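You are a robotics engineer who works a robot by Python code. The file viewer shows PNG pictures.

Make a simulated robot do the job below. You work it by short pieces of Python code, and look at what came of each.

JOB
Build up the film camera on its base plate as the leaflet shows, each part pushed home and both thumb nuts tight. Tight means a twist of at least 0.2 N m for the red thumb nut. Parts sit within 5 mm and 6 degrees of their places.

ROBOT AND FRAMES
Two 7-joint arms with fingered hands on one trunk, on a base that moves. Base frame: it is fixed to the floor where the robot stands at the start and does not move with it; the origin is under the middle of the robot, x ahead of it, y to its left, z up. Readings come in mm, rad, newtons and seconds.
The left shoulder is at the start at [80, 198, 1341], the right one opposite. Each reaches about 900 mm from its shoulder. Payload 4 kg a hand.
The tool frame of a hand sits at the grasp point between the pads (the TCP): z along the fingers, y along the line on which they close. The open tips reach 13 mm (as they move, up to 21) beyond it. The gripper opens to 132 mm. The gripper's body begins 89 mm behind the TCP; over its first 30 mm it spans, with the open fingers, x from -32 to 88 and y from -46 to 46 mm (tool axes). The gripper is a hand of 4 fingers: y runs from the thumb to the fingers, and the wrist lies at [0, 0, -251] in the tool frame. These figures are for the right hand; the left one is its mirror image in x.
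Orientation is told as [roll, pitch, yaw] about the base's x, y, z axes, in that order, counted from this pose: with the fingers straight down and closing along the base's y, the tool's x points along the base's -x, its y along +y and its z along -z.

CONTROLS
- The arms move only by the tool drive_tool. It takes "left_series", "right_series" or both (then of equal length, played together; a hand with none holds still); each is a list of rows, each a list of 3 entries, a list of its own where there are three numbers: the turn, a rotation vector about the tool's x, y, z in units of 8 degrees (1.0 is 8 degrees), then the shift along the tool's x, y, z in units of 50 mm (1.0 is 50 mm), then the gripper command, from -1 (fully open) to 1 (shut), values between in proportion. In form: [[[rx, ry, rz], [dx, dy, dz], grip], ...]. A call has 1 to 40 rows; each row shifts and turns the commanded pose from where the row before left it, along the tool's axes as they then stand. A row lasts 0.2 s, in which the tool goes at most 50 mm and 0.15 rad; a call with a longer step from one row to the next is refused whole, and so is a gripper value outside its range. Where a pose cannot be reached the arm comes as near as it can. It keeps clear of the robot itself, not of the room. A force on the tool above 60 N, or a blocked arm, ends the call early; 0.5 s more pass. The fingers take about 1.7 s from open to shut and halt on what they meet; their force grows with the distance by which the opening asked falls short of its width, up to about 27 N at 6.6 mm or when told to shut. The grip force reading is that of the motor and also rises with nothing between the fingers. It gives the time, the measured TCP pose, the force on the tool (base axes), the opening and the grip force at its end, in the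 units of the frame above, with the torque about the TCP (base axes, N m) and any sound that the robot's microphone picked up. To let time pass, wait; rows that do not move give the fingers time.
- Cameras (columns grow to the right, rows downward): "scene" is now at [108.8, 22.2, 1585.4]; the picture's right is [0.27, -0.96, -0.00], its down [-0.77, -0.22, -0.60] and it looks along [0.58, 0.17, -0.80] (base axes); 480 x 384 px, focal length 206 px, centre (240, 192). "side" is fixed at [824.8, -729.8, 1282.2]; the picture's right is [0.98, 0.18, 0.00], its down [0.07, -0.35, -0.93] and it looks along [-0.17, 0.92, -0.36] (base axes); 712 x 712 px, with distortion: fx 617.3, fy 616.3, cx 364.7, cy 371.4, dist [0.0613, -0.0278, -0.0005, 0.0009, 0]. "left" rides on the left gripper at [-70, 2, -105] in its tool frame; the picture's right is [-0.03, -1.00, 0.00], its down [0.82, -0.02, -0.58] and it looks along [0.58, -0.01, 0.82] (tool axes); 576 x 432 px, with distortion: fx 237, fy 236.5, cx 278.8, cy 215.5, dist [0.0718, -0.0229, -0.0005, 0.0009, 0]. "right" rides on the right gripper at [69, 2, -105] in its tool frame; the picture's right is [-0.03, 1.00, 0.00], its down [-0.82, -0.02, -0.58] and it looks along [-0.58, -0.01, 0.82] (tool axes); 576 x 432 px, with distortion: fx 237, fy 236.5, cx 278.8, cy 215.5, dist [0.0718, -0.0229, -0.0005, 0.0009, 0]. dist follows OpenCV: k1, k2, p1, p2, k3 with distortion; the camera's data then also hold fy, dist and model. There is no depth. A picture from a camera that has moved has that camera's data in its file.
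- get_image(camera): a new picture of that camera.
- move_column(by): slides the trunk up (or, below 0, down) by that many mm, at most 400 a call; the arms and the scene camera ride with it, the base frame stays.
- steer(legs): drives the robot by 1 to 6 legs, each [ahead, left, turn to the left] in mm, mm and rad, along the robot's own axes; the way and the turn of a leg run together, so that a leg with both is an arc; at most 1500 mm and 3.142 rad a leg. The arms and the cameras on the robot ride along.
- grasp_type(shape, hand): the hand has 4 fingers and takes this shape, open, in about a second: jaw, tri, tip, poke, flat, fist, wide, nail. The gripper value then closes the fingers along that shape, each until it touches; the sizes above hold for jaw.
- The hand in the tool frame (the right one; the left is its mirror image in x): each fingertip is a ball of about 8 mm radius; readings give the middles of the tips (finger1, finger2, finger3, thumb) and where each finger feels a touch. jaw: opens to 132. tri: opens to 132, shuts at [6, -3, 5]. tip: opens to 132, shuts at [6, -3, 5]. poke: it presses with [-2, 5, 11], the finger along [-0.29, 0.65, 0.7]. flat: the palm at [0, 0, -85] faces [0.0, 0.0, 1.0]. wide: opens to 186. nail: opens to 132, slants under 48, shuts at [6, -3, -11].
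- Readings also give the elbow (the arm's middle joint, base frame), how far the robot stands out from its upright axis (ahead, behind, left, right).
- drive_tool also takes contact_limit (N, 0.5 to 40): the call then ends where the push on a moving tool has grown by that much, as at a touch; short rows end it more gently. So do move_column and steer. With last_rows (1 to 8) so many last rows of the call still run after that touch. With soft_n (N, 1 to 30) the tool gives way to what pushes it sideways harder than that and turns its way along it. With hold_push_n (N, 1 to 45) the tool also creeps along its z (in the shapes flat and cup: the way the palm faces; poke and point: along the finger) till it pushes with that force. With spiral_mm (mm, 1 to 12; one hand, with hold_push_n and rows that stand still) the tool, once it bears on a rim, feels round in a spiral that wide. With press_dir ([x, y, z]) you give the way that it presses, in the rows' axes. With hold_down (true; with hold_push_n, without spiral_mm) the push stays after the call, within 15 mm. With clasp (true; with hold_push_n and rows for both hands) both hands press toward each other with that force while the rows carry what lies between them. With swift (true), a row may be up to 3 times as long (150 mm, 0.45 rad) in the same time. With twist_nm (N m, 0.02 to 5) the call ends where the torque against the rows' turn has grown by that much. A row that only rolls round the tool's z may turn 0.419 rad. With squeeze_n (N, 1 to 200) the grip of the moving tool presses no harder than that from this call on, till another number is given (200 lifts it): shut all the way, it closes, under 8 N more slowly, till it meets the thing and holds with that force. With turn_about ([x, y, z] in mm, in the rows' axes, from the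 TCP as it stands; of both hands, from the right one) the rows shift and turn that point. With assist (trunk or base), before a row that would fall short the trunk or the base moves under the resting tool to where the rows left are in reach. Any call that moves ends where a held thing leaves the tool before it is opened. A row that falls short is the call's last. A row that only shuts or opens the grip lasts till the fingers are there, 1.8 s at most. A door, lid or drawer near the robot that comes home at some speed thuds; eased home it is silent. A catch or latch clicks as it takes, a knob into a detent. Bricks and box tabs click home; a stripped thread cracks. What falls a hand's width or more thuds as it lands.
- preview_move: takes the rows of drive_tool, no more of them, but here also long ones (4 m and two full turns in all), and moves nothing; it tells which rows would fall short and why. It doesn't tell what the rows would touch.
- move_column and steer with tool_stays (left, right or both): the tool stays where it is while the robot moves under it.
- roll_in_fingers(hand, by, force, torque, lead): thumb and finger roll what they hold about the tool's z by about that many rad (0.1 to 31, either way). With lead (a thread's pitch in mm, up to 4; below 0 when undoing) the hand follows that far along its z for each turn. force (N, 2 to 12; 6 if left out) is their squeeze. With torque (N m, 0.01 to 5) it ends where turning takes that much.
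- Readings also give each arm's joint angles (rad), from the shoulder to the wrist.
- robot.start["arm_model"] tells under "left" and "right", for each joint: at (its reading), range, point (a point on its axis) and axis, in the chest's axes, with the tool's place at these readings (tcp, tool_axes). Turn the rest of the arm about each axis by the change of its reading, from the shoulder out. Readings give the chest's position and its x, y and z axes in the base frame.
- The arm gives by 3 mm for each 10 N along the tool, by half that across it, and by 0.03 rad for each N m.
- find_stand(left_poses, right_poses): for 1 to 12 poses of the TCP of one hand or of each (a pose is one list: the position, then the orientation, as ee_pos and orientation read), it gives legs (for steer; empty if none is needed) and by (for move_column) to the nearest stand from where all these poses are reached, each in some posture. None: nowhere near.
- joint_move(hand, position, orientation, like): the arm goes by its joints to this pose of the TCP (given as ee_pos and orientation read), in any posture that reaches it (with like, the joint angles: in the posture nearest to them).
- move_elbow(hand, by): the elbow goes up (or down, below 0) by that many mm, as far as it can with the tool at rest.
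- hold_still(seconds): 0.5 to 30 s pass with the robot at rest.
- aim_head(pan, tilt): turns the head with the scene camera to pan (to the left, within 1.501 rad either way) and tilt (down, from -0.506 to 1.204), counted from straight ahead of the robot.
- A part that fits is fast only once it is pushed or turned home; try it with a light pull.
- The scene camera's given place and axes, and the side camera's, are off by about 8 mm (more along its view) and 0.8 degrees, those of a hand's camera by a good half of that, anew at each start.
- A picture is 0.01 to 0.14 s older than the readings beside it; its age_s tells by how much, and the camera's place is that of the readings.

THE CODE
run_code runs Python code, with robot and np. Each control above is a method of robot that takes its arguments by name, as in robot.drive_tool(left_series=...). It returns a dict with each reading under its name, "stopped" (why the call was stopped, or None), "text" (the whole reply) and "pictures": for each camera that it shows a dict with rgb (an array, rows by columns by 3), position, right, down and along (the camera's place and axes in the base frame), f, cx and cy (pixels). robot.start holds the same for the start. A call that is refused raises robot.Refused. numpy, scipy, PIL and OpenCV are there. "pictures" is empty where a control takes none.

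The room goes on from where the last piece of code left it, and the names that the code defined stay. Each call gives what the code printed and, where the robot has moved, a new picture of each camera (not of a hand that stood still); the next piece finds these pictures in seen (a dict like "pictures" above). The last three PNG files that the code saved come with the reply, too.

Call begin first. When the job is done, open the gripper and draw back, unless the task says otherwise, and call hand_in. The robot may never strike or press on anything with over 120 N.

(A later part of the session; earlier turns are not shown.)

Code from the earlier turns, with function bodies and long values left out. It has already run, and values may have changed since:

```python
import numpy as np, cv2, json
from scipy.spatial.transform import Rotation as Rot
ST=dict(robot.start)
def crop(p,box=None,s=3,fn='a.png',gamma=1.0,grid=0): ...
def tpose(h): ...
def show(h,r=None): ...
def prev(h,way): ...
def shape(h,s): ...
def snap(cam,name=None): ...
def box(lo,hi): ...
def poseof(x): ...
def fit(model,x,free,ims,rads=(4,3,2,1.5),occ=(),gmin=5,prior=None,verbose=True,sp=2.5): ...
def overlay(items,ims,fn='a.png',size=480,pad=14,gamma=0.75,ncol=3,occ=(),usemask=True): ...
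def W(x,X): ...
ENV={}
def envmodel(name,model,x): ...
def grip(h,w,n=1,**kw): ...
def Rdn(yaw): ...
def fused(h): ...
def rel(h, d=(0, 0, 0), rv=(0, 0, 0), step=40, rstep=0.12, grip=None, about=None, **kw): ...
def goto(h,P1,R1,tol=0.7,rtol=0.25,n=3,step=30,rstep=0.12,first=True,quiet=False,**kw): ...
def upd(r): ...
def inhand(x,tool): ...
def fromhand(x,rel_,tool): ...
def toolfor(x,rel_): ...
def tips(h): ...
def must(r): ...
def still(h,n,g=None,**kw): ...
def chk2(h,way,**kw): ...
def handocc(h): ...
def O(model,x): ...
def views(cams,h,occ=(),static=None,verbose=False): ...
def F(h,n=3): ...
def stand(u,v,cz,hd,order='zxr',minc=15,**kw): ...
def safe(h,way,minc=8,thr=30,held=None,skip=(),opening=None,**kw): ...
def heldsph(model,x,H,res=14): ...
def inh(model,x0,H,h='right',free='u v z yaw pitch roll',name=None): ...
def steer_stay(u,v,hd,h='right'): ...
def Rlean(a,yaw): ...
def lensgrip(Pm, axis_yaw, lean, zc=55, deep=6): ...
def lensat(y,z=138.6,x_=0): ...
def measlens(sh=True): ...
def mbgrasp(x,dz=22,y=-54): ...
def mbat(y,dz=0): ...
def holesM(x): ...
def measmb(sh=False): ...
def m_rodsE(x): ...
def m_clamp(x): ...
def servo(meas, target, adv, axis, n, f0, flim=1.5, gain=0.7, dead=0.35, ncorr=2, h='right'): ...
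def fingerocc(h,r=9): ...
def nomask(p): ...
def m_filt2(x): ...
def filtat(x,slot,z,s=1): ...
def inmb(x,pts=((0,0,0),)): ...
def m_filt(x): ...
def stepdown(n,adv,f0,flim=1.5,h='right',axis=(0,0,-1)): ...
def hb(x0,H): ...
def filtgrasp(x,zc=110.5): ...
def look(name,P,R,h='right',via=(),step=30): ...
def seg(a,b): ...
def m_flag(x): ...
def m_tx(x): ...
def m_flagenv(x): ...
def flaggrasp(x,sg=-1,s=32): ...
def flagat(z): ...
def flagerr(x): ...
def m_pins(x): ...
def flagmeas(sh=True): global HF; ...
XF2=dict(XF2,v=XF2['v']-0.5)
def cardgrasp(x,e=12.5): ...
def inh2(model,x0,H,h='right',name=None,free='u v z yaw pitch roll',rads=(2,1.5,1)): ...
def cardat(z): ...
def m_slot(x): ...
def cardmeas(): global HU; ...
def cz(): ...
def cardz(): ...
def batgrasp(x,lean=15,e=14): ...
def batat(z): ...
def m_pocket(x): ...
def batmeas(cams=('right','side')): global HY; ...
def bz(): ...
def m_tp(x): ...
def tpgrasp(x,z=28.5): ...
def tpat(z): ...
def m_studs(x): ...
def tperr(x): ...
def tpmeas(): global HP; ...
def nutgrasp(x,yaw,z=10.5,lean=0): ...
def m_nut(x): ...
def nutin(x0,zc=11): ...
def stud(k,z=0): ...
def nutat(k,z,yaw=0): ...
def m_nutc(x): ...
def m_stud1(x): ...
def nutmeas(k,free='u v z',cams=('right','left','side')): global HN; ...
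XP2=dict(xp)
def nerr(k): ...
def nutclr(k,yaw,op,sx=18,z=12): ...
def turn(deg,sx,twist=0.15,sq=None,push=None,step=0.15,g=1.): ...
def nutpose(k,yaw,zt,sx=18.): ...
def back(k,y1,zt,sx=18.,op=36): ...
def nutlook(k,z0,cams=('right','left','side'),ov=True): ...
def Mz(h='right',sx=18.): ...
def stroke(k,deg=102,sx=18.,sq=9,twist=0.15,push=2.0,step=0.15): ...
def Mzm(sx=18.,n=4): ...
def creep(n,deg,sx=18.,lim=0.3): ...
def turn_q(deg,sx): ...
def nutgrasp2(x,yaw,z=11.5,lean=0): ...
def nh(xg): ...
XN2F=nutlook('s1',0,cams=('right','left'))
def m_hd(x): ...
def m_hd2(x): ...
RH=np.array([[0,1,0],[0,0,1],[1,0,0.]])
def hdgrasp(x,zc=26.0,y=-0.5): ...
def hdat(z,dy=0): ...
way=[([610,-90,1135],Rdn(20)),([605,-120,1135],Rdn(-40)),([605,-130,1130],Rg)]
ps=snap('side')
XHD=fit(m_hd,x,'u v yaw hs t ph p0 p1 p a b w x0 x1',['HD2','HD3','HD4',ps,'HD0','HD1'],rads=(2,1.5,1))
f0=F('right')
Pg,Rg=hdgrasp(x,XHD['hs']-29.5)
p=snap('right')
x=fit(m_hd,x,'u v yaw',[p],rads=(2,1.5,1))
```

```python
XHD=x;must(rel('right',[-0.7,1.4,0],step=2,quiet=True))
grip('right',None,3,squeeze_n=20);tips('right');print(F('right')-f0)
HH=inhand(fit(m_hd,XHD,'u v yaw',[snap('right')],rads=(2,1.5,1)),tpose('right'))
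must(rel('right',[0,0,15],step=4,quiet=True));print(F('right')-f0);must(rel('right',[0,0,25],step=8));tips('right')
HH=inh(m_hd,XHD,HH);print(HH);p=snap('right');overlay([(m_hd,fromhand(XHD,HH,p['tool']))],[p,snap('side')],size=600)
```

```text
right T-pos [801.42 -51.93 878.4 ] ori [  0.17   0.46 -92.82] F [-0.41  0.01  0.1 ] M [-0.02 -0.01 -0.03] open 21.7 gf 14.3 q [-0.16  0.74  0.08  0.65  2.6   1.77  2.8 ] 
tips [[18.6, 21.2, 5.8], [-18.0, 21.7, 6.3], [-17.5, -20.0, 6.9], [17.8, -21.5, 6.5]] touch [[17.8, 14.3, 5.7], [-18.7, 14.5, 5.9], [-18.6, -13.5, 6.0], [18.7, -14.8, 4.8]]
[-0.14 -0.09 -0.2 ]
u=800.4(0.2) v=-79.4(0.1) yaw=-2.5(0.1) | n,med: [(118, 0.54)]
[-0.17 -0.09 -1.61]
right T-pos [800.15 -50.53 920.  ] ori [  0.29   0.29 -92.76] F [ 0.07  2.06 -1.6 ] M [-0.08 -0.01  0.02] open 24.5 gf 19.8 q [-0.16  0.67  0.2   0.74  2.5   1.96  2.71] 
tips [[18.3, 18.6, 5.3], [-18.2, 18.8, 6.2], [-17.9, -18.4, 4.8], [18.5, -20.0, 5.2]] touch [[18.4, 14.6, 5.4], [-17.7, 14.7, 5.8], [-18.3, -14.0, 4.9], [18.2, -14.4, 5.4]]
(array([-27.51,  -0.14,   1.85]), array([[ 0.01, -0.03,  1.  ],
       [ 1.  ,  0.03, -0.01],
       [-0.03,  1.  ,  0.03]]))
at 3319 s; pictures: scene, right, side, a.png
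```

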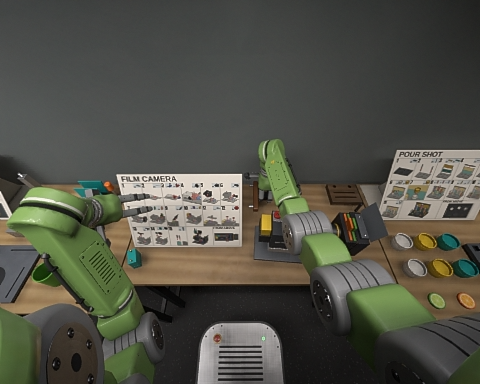

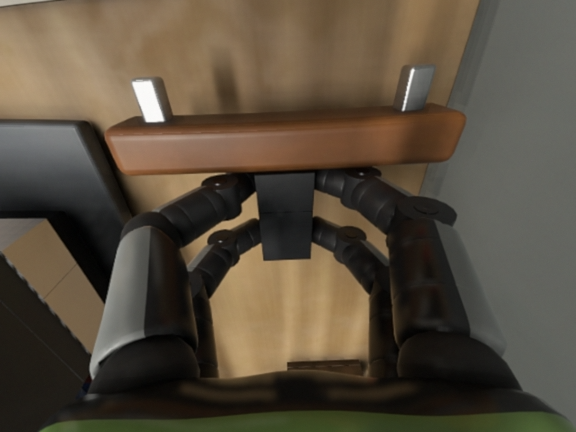

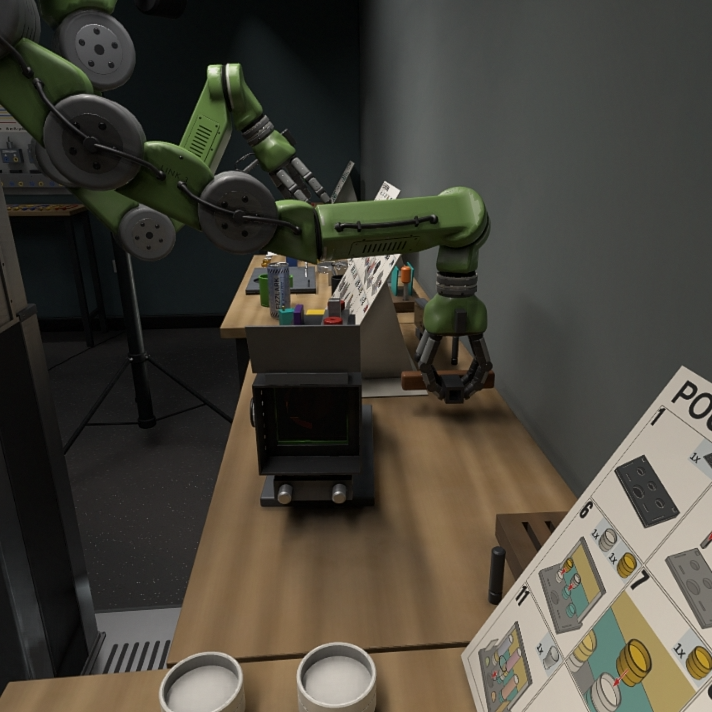

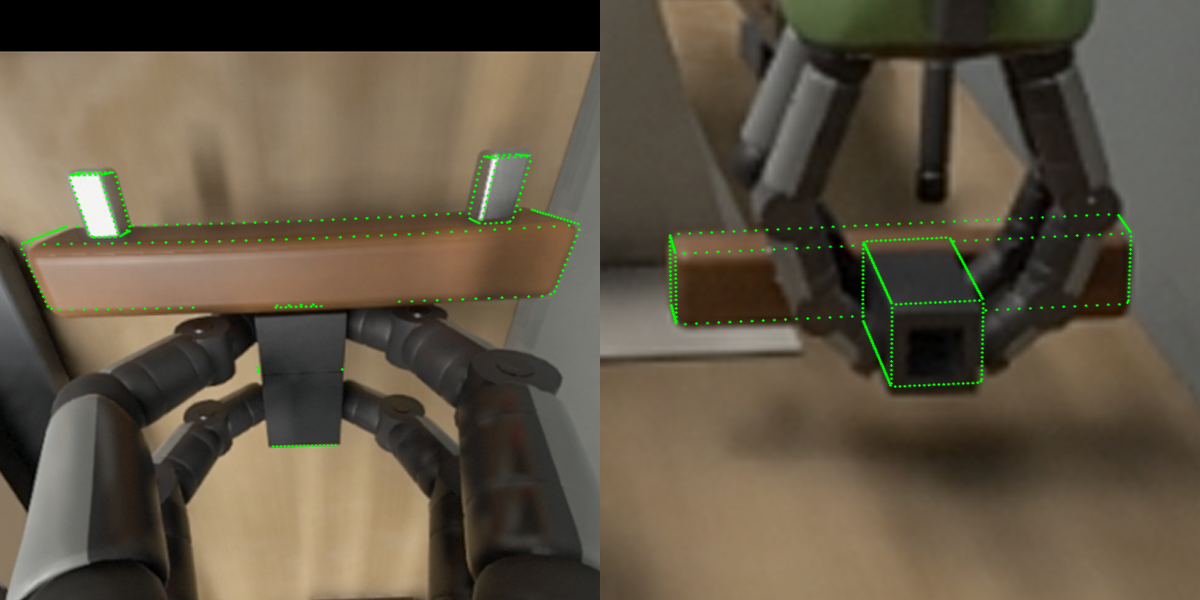

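```python
p=nomask(snap('right'));ps=snap('side');xg=fromhand(XHD,(np.array([-27.5,-0.2,4.8]),RH.T),p['tool'])
x=fit(m_hd,xg,'u v z yaw pitch roll',[p,ps],occ=[handocc('right')][:0],rads=(2,1.5,1),prior=dict(u=1,v=1,z=1,yaw=1,pitch=0.7,roll=0.7));HH=inhand(x,p['tool']);print(HH)
overlay([(m_hd,x)],[p,ps],size=600)
ENV.pop('handle',None);hs=heldsph(m_hd,XHD,HH)
safe('right',[([795,-70,1000],Rg),([790,-110,1110],Rg)],step=25,held=hs)
stand(163,52,1423,0,'z',held={'right':hs})
safe('right',[([790,-60,1140],Rg)],step=25,held=hs)
stand(-110,-30,1423,0,'x',held={'right':hs});show('right');tips('right')
```

```text
u=799.2(0.1) v=-78.6(0.1) z=914.1(0.4) yaw=-2.3(0.1) pitch=-0.3(0.3) roll=-90.8(0.3) | n,med: [(187, 0.5), (201, 0.39)]
(array([-27.71,   0.2 ,   4.69]), array([[ 0.01, -0.02,  1.  ],
       [ 1.  ,  0.  , -0.01],
       [-0.  ,  1.  ,  0.02]]))
check right IKfail [] near {} q_end [-0.06  0.52  0.85  0.65  1.98  2.71  2.08]
right T-pos [ 791.37 -110.1  1110.3 ] ori [ -0.06   0.17 -92.19] F [ 0.95 -0.69 -1.9 ] M [-0.07  0.01  0.  ] open 24.5 gf 20.4 q [-0.06  0.52  0.85  0.64  2.02  2.67  2.12] 
base check {}
stand (array([162.85,  52.11,   0.  ]), np.float64(0.17188733853924712)) 1420.2
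check right IKfail [] near {} q_end [-0.15  0.57  0.86  0.59  1.97  2.72  2.17]
right T-pos [ 791.78  -58.02 1138.4 ] ori [  0.29  -0.11 -92.19] F [-1.07 -0.11 -1.6 ] M [-0.06  0.02  0.01] open 24.5 gf 20.5 q [-0.15  0.55  0.91  0.54  2.05  2.63  2.25] 
base check {}
stand (array([-110.9 ,  -29.29,    0.  ]), np.float64(0.0)) 1426.5
right T-pos [ 515.17 -141.41 1140.5 ] ori [  0.23  -0.11 -92.19] F [-0.1   0.03 -1.5 ] M [-0.06  0.01 -0.03] open 24.5 gf 20.2 q [-0.15  0.55  0.91  0.53  2.05  2.63  2.24] 
tips [[18.3, 18.6, 5.3], [-18.2, 18.8, 6.2], [-17.9, -18.4, 4.8], [18.5, -20.0, 5.2]] touch [[18.1, 14.0, 5.7], [-18.4, 13.9, 5.3], [-17.3, -13.5, 5.1], [18.2, -13.0, 5.1]]
at 3326 s; pictures: scene, right, left, side, a.png
```

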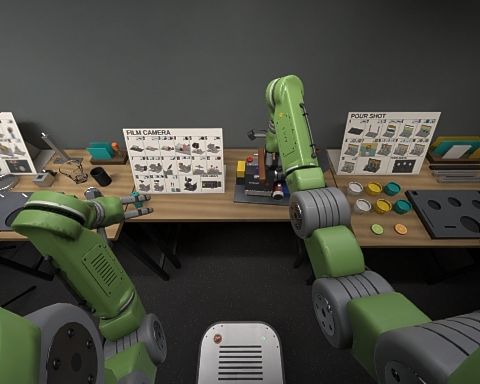

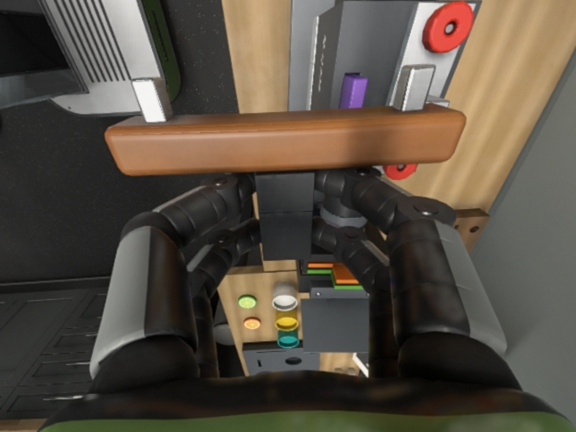

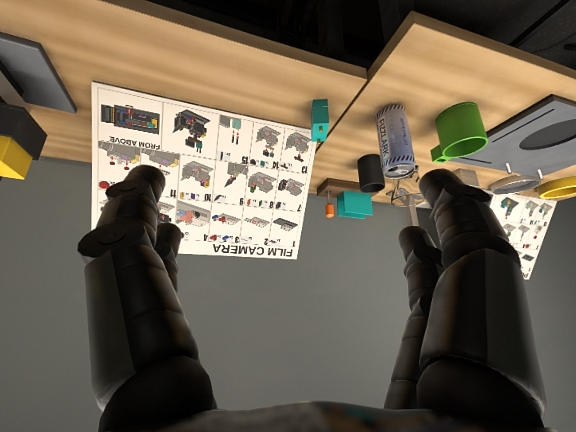

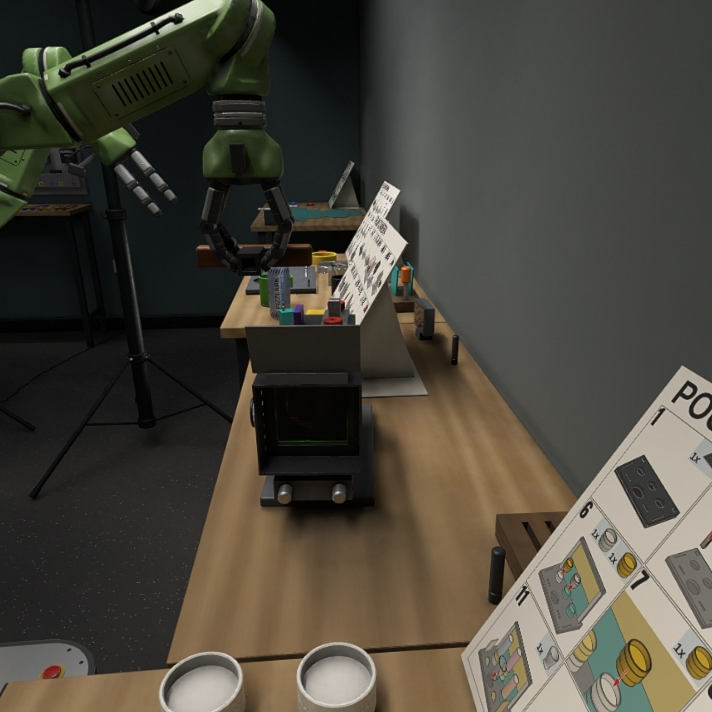

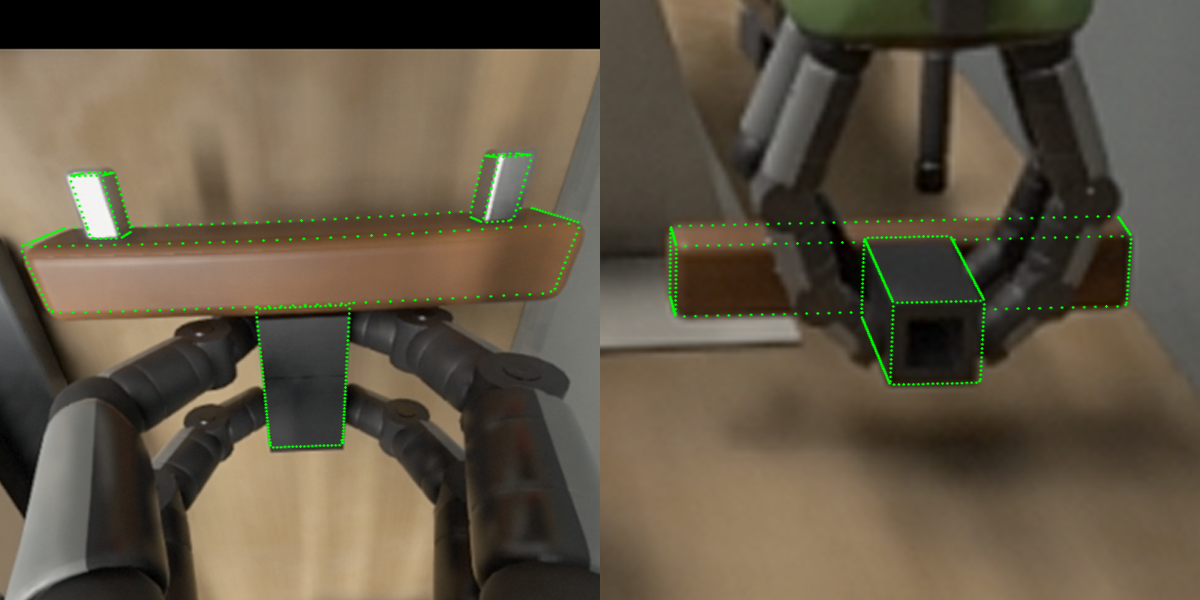

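```python
steer_stay(-110,-110,0)
Pm_,Rm_=toolfor(hdat(50),HH);print(Pm_,Rm_)
Rmid=Rdn(90)@Rot.from_rotvec(Rot.from_matrix(Rdn(90).T@Rm_).as_rotvec()/2).as_matrix()
way=[([515,-150,1140],Rdn(0)),([515,-150,1140],Rdn(90)),([540,-135,1150],Rmid),(Pm_+[-40,0,20],Rm_)]
prev('right',way);chk2('right',way,thr=50,held=hs)[:2]
```

```text
base check {}
None (array([-107.97, -108.33,    0.  ]), np.float64(-0.2291831180523295)) [ 517.42 -139.35 1139.8 ]
[ 613.32 -112.38 1124.19] [[-0.02 -0.08  1.  ]
 [-0.01 -1.   -0.08]
 [ 1.   -0.01  0.02]]
every row is in reach
right fingertips at the last pose, as now bent (base frame): [[591.0, 29.0, 1162.0], [592.0, 30.0, 1126.0], [584.0, 67.0, 1126.0], [583.0, 67.0, 1162.0]]
check right IKfail [] near {'card': (49, 3, 'held'), 'topplate': (45, 3, 'held')} q_end [-0.55 -0.28  1.19  0.62  1.28  0.74 -0.08]
at 3329 s; pictures: scene, left, side
```

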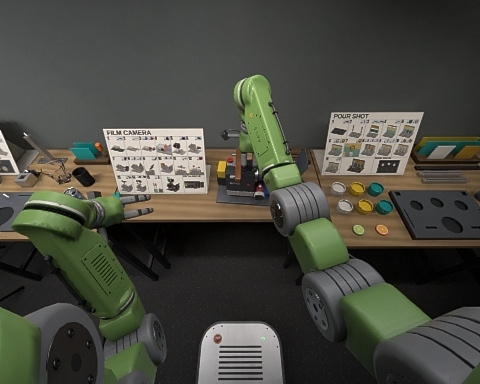

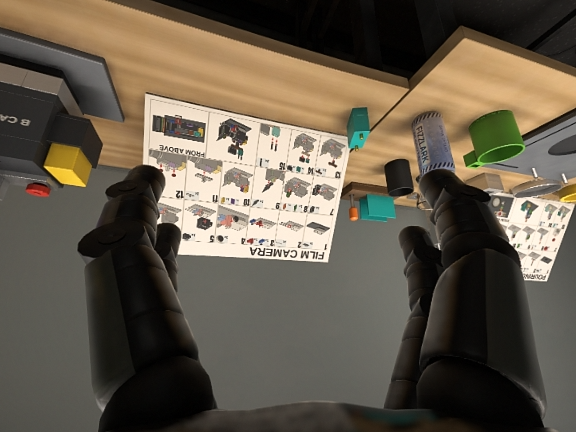

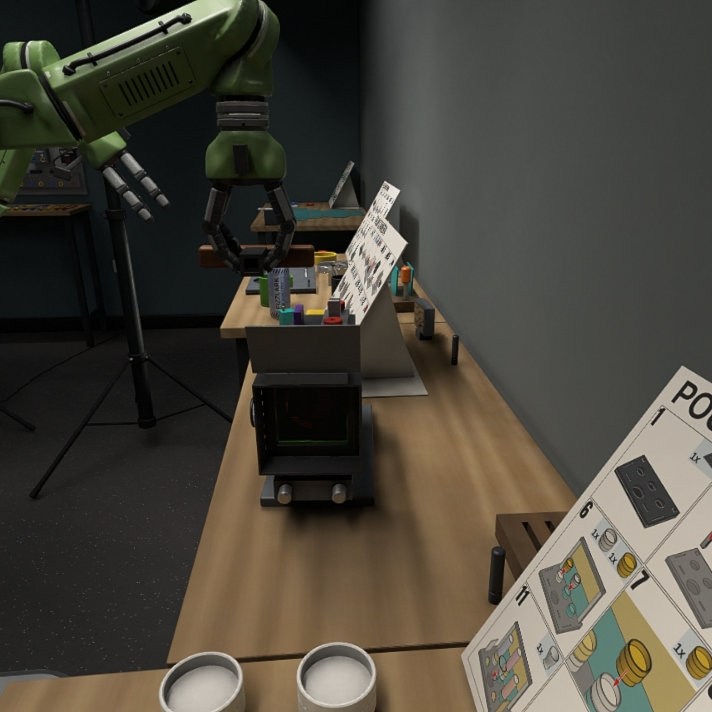

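```python
safe('right',way[:2],step=25,held=hs);tips('right')
safe('right',way[2:],step=20,held=hs,rstep=0.1);tips('right')
safe('right',[(Pm_+[0,0,10],Rm_)],step=12,held=hs,quiet=True);goto('right',Pm_,Rm_,step=6)
pr=snap('right');ps=snap('side');crop(pr,(120,40,460,340),3,'a.png',gamma=0.7);crop(ps,(260,210,400,340),7,'b.png',gamma=0.6)
```

```text
check right IKfail [] near {} q_end [-0.28  0.64  1.12  0.04  2.33  2.26 -0.53]
right T-pos [ 515.18 -152.33 1138.2 ] ori [ 0.11 -0.23 90.13] F [ 0.27 -0.49 -1.9 ] M [0.05 0.01 0.  ] open 24.9 gf 20.4 q [-0.28  0.62  1.02  0.25  2.22  2.42 -0.65] 
tips [[18.3, 18.6, 5.3], [-18.2, 18.8, 6.2], [-17.9, -18.4, 4.8], [16.8, -19.4, 3.9]] touch [[17.8, 13.9, 5.3], [-18.4, 13.8, 5.0], [-17.9, -13.3, 4.5], [17.9, -13.5, 3.6]]
check right IKfail [] near {} q_end [-0.55 -0.21  0.95  0.89  1.43  0.74 -0.26]
right T-pos [ 573.35 -112.46 1146.4 ] ori [-174.29   89.09    0.8 ] F [ 0.11  0.38 -2.8 ] M [0.02 0.05 0.  ] open 24.6 gf 19.8 q [-0.55 -0.21  0.95  0.9   1.44  0.74 -0.28] 
tips [[18.3, 18.6, 5.3], [-18.2, 18.8, 6.2], [-17.9, -18.4, 4.8], [16.8, -19.4, 3.9]] touch [[17.6, 13.3, 5.2], [-17.9, 13.8, 5.1], [-18.2, -14.6, 4.3], [17.8, -13.7, 2.9]]
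check right IKfail [] near {} q_end [-0.5  -0.03  0.82  0.8   1.39  0.68 -0.17]
right at [ 613.11 -111.77 1124.41] err [ 0.21 -0.6  -0.23] [ 0.02  0.03 -0.31] F [-0.27 -0.96 -1.2 ] q [-0.5  -0.02  0.79  0.8   1.36  0.68 -0.13] chestz 1420.3
at 3345 s; pictures: scene, right, side, a.png, b.png
```

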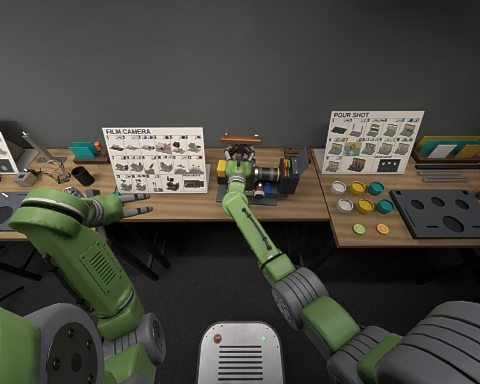

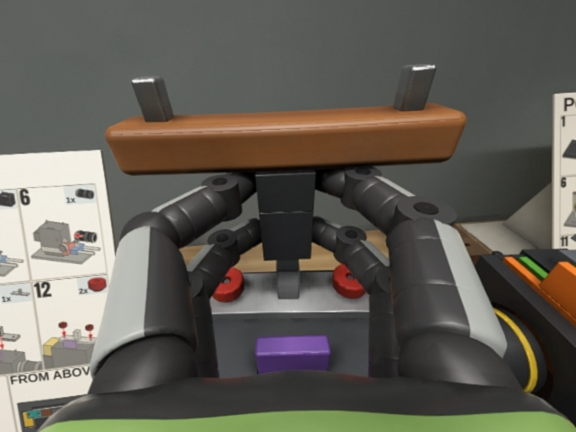

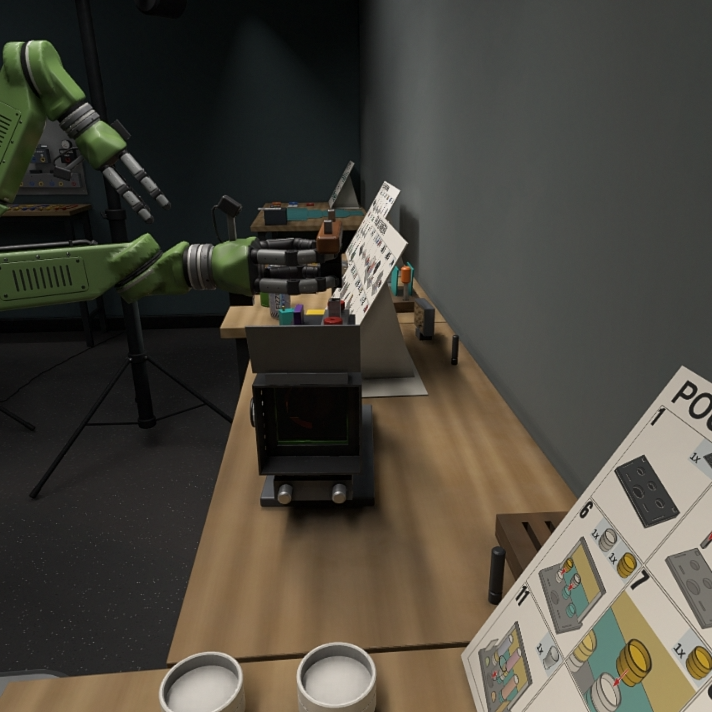

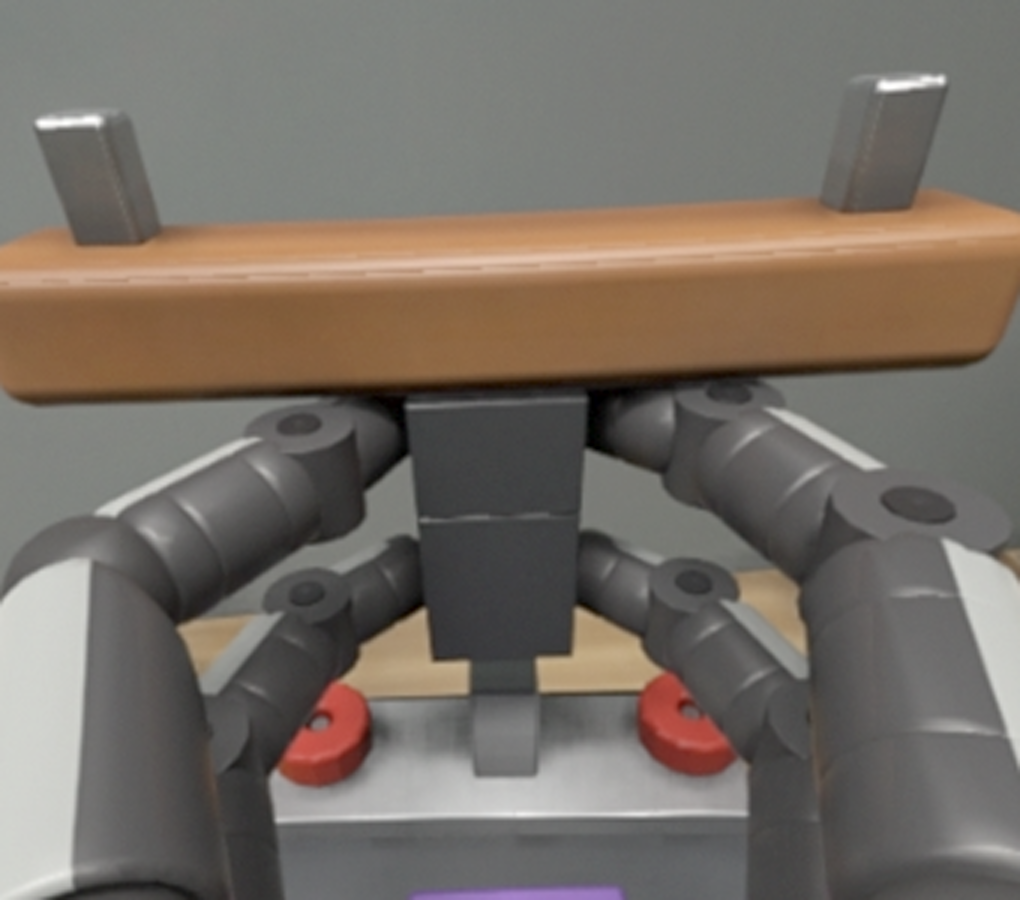

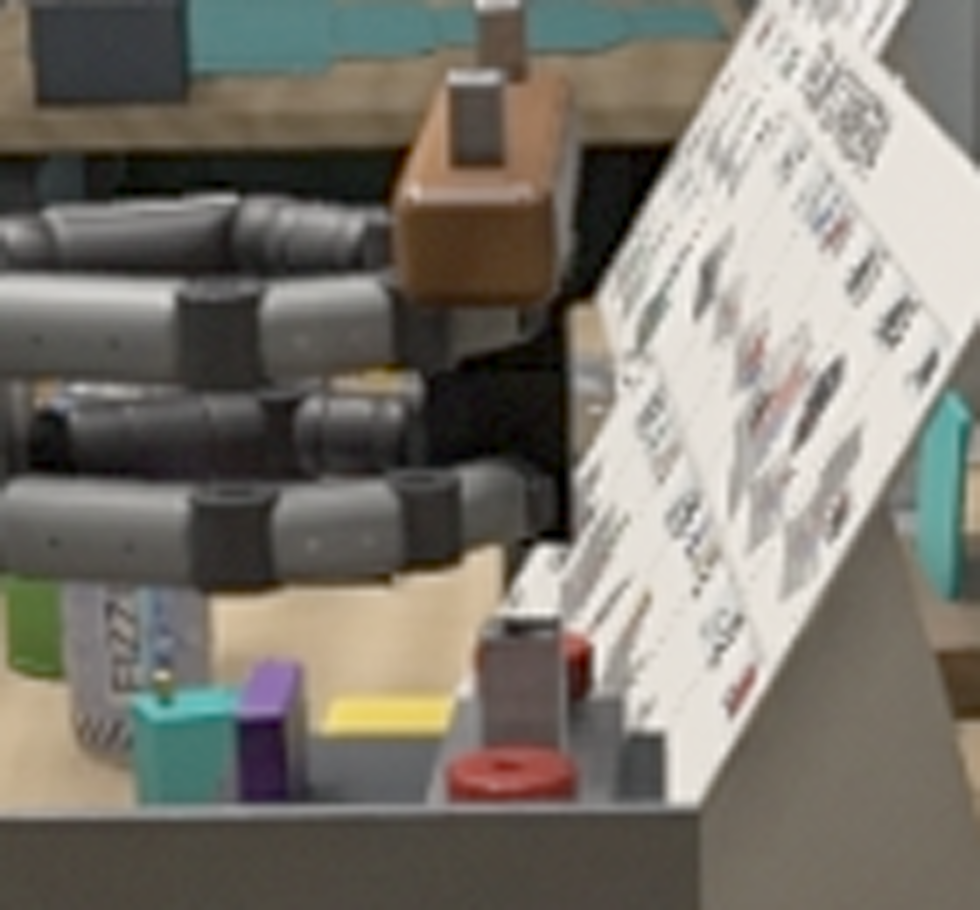

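```python
def m_post(x): return [box([-x['pa'],-x['pb'],x['h']],[x['pa'],x['pb'],x['H']])]
def hdmeas(cams=('right','side'),free='u v z yaw pitch roll'):
    global HH
    xg=fromhand(XHD,HH,fused('right'))
    ims,oc=views(list(cams),'right',occ=[O(m_hd,xg)]);nomask(ims[0])
    x=fit(m_hd,xg,free,ims,occ=oc[:1],rads=(2,1.5,1),prior=dict(u=1.5,v=1.5,z=1.5,yaw=1,pitch=1,roll=1))
    s=fit(m_post,XP2,'u v',ims,occ=oc[:1]+[O(m_hd,x),O(m_nutc,XN2F),O(m_flagenv,XF2)],rads=(1.5,1),prior=dict(u=1,v=1),gmin=3)
    HH=inhand(x,ims[0]['tool']);e=W(x,[0,0,0])-W(s,[0,0,s['H']])
    er=np.degrees(Rot.from_matrix(poseof(x)[1]@poseof(hdat(0))[1].T).as_rotvec())
    print('socket-posttop',e.round(2),'rot',er.round(1),'post shift',(W(s,[0,0,0])-W(XP2,[0,0,0])).round(2),'HH',HH[0].round(1))
    overlay([(m_hd,x),(m_post,s)],ims,size=800,pad=6,occ=oc[:1]);return x,e,er
x,e,er=hdmeas()
```

```text
u=615.7(0.3) v=-112.1(0.1) z=1096.2(0.1) yaw=-94.5(0.2) pitch=-0.1(0.1) roll=-0.3(0.3) | n,med: [(178, 0.42), (265, 0.44)]
u=618.8(0.3) v=-112.7(0.2) | n,med: [(45, 0.47), (50, 0.47)]
socket-posttop [-3.14  0.64 19.79] rot [-0.   0.3  0.3] post shift [0.3  0.05 0.  ] HH [-28.3   0.3   2. ]
at 3345 s; pictures: a.png
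```

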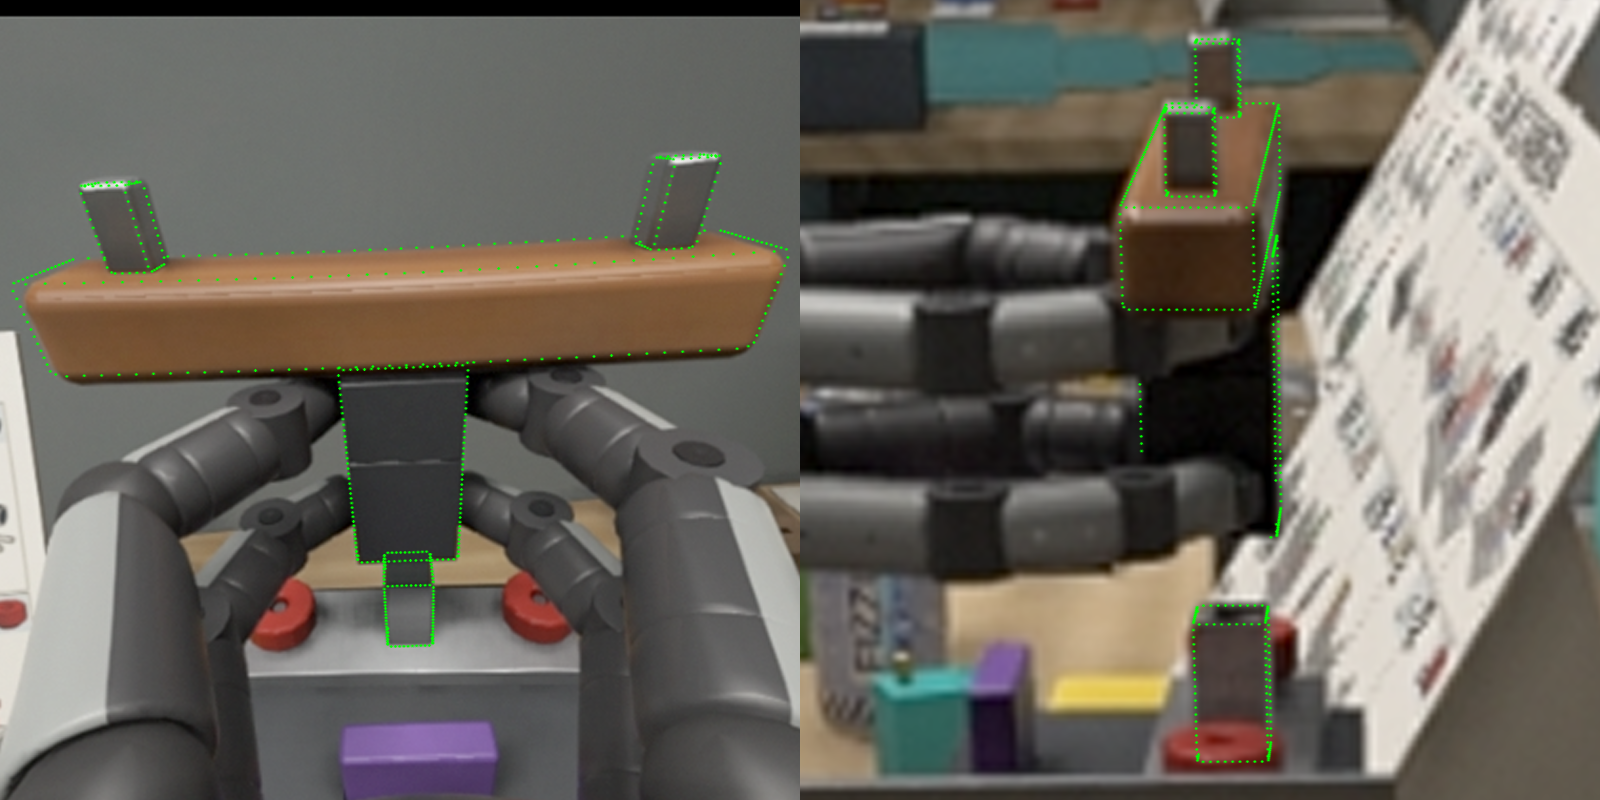

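```python
P,R=fused('right');Q=Rot.from_rotvec(np.radians(-er)).as_matrix();S0=W(x,[0,0,0])
Pt=S0-e+[0,0,4.5]+Q@(P-S0);Rt=Q@R
goto('right',Pt,Rt,step=4,tol=0.6)
x,e,er=hdmeas();f0=F('right')
```

```text
right at [ 615.59 -112.06 1109.26] err [ 0.5  -0.36 -0.14] [-0.37 -0.04  0.25] F [ 0.36 -0.93 -1.3 ] q [-0.5   0.03  0.71  0.79  1.29  0.69 -0.05] chestz 1420.3
u=619.0(0.3) v=-112.5(0.1) z=1080.4(0.1) yaw=-94.7(0.2) pitch=0.5(0.1) roll=-0.3(0.2) | n,med: [(227, 0.37), (269, 0.68)]
u=619.0(0.3) v=-112.8(0.2) | n,med: [(30, 0.24), (33, 0.38)]
socket-posttop [0.01 0.25 3.99] rot [0.5 0.3 0.2] post shift [0.5 0.  0. ] HH [-29.    0.6   2.8]
at 3350 s; pictures: scene, right, side, a.png
```

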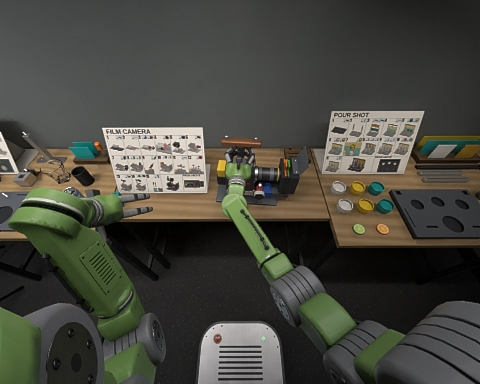

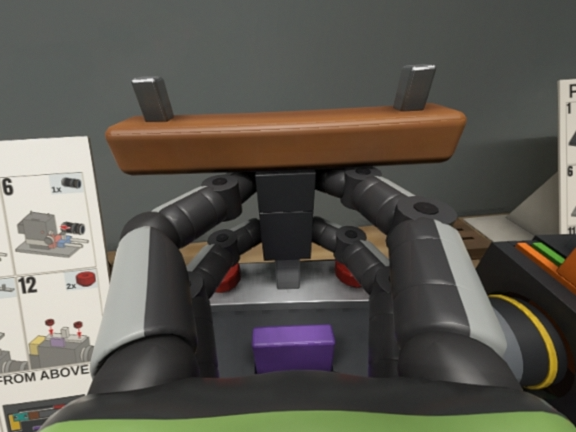

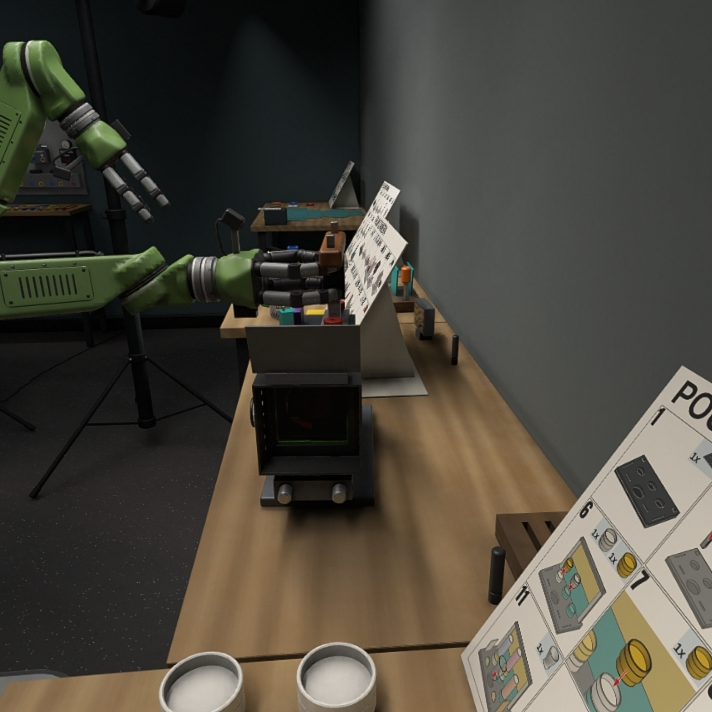

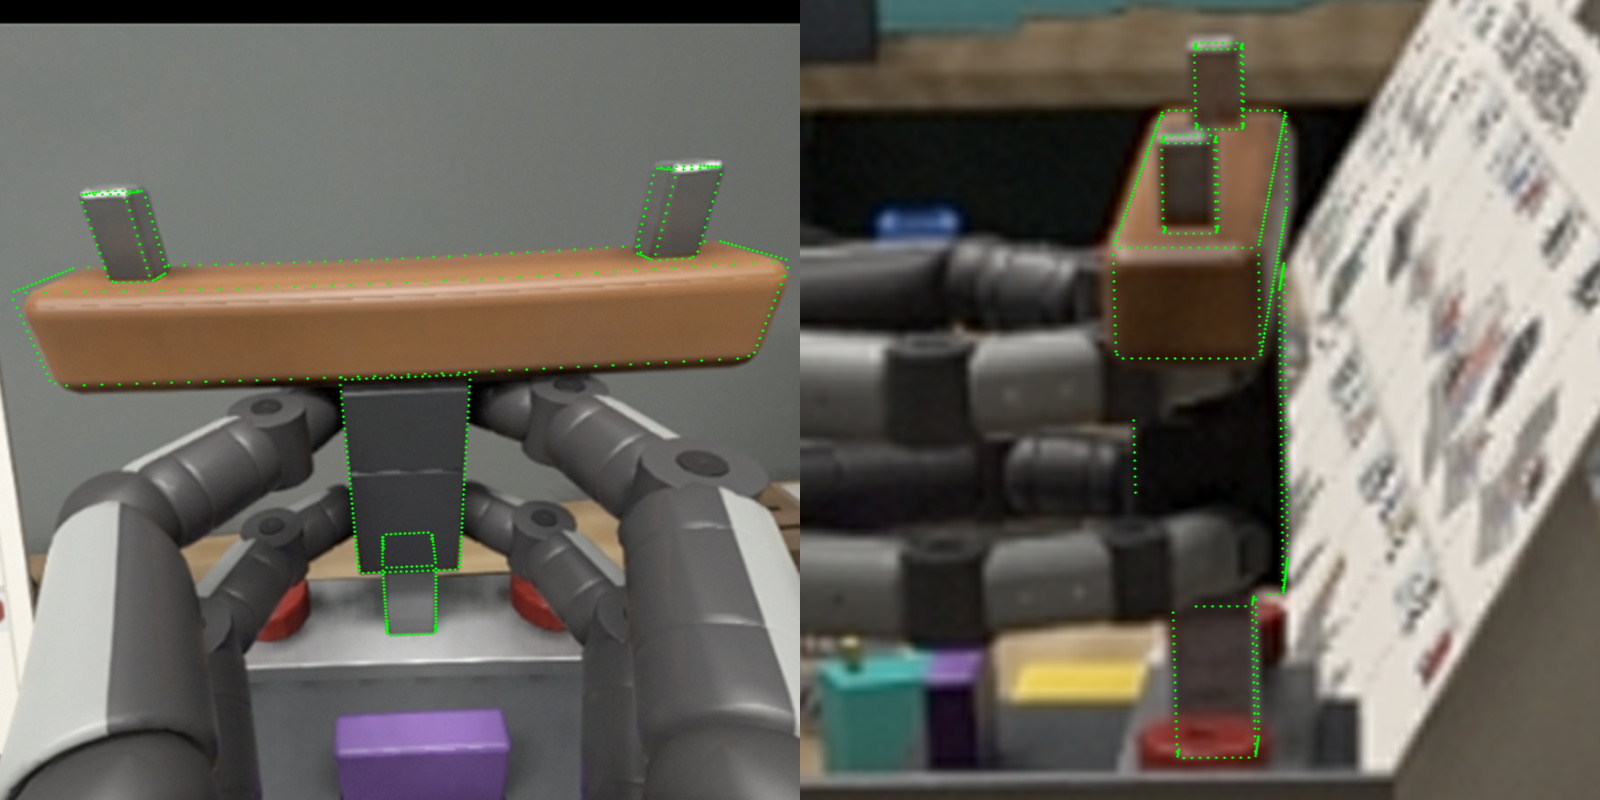

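```python
ST.pop('heard',None)
ok=stepdown(12,1.5,f0,flim=2.0)
print(W(hb(XHD,HH),[0,0,0])-W(XP2,[0,0,8]),ST.get('heard'))
pr=snap('right');ps=snap('side');crop(pr,(170,140,410,340),4,'a.png',gamma=0.7);crop(ps,(260,210,400,340),7,'b.png',gamma=0.6)
```

```text
adv 0.4 F [ 0.03 -0.28 -0.09] 
  adv 1.7 F [ 0.23 -0.24 -0.25] 
  adv 3.7 F [-0.45  0.14  0.49] 
  adv 4.3 F [-0.9  -0.06  2.34] 
[ 0.64 -0.77 29.69] None
at 3355 s; pictures: scene, right, side, a.png, b.png
```

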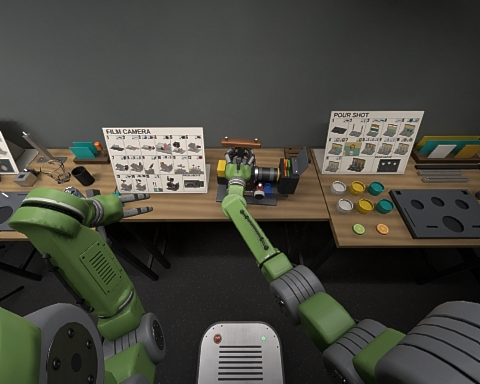

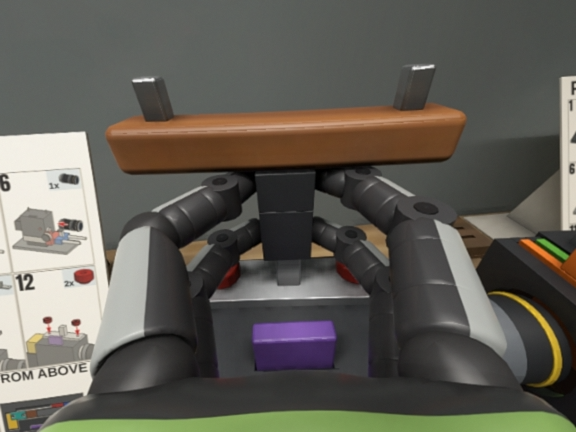

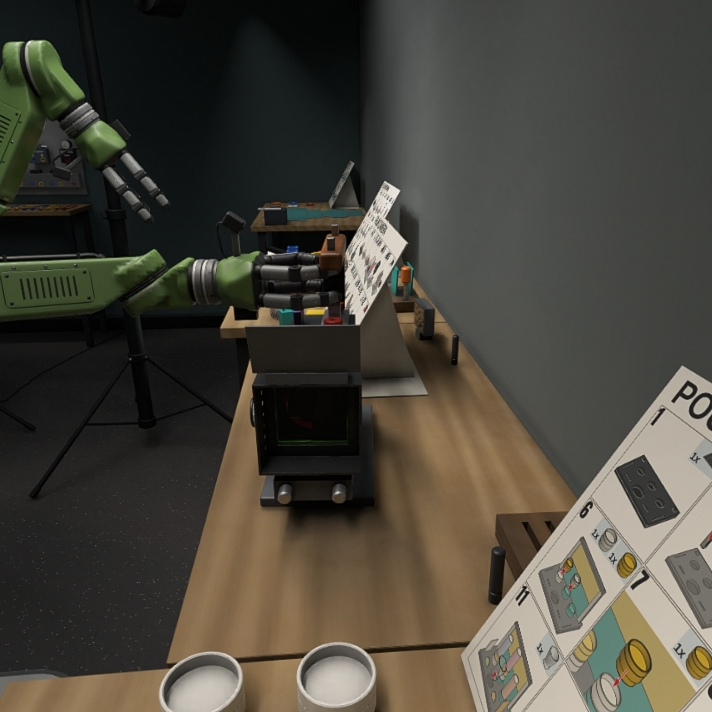

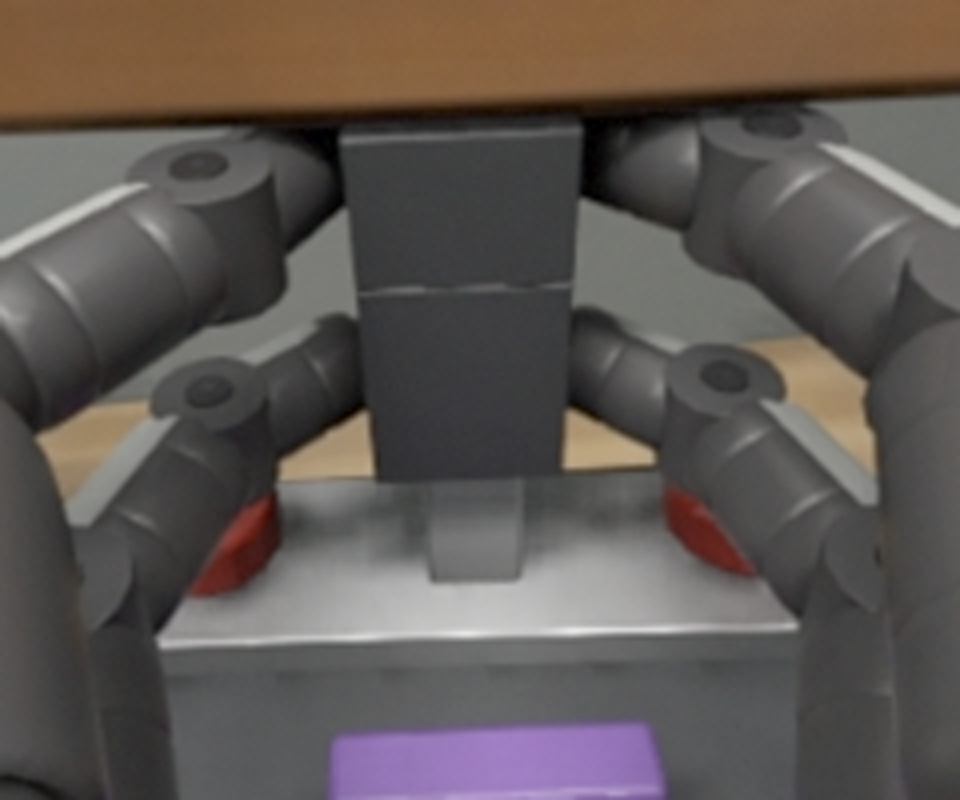

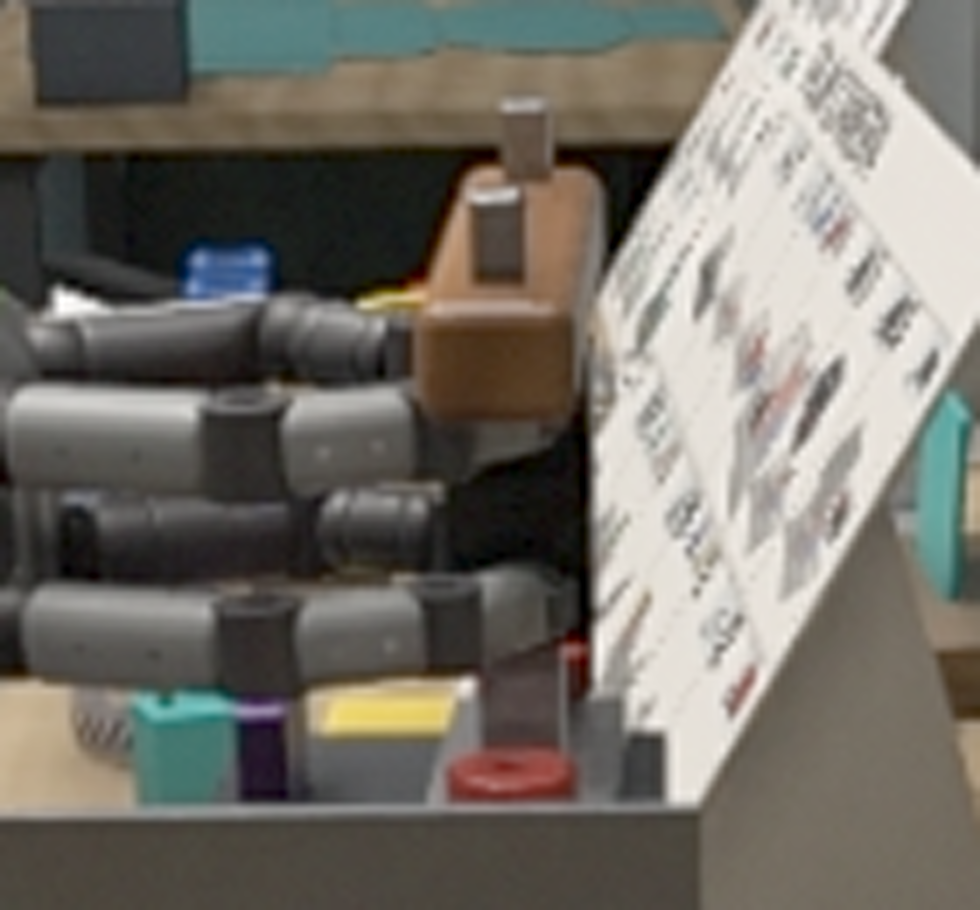

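```python
x,e,er=hdmeas(); show('right')
```

```text
u=619.9(0.3) v=-113.7(0.2) z=1076.5(0.1) yaw=-94.0(0.2) pitch=0.5(0.1) roll=0.6(0.2) | n,med: [(158, 0.53), (260, 0.5)]
u=619.0(0.3) v=-113.0(0.2) | n,med: [(25, 0.38), (24, 0.36)]
socket-posttop [ 0.98 -0.69  0.12] rot [ 0.5 -0.6  0.8] post shift [ 0.43 -0.25  0.  ] HH [-28.7   0.7   3.6]
right T-pos [ 614.6  -113.32 1105.  ] ori [-145.3    88.35   29.68] F [-2.4  -0.77  1.2 ] M [-0.01  0.05 -0.02] open 24.6 gf 20.5 q [-0.5   0.04  0.69  0.78  1.27  0.69 -0.03] 
at 3355 s; pictures: a.png
```

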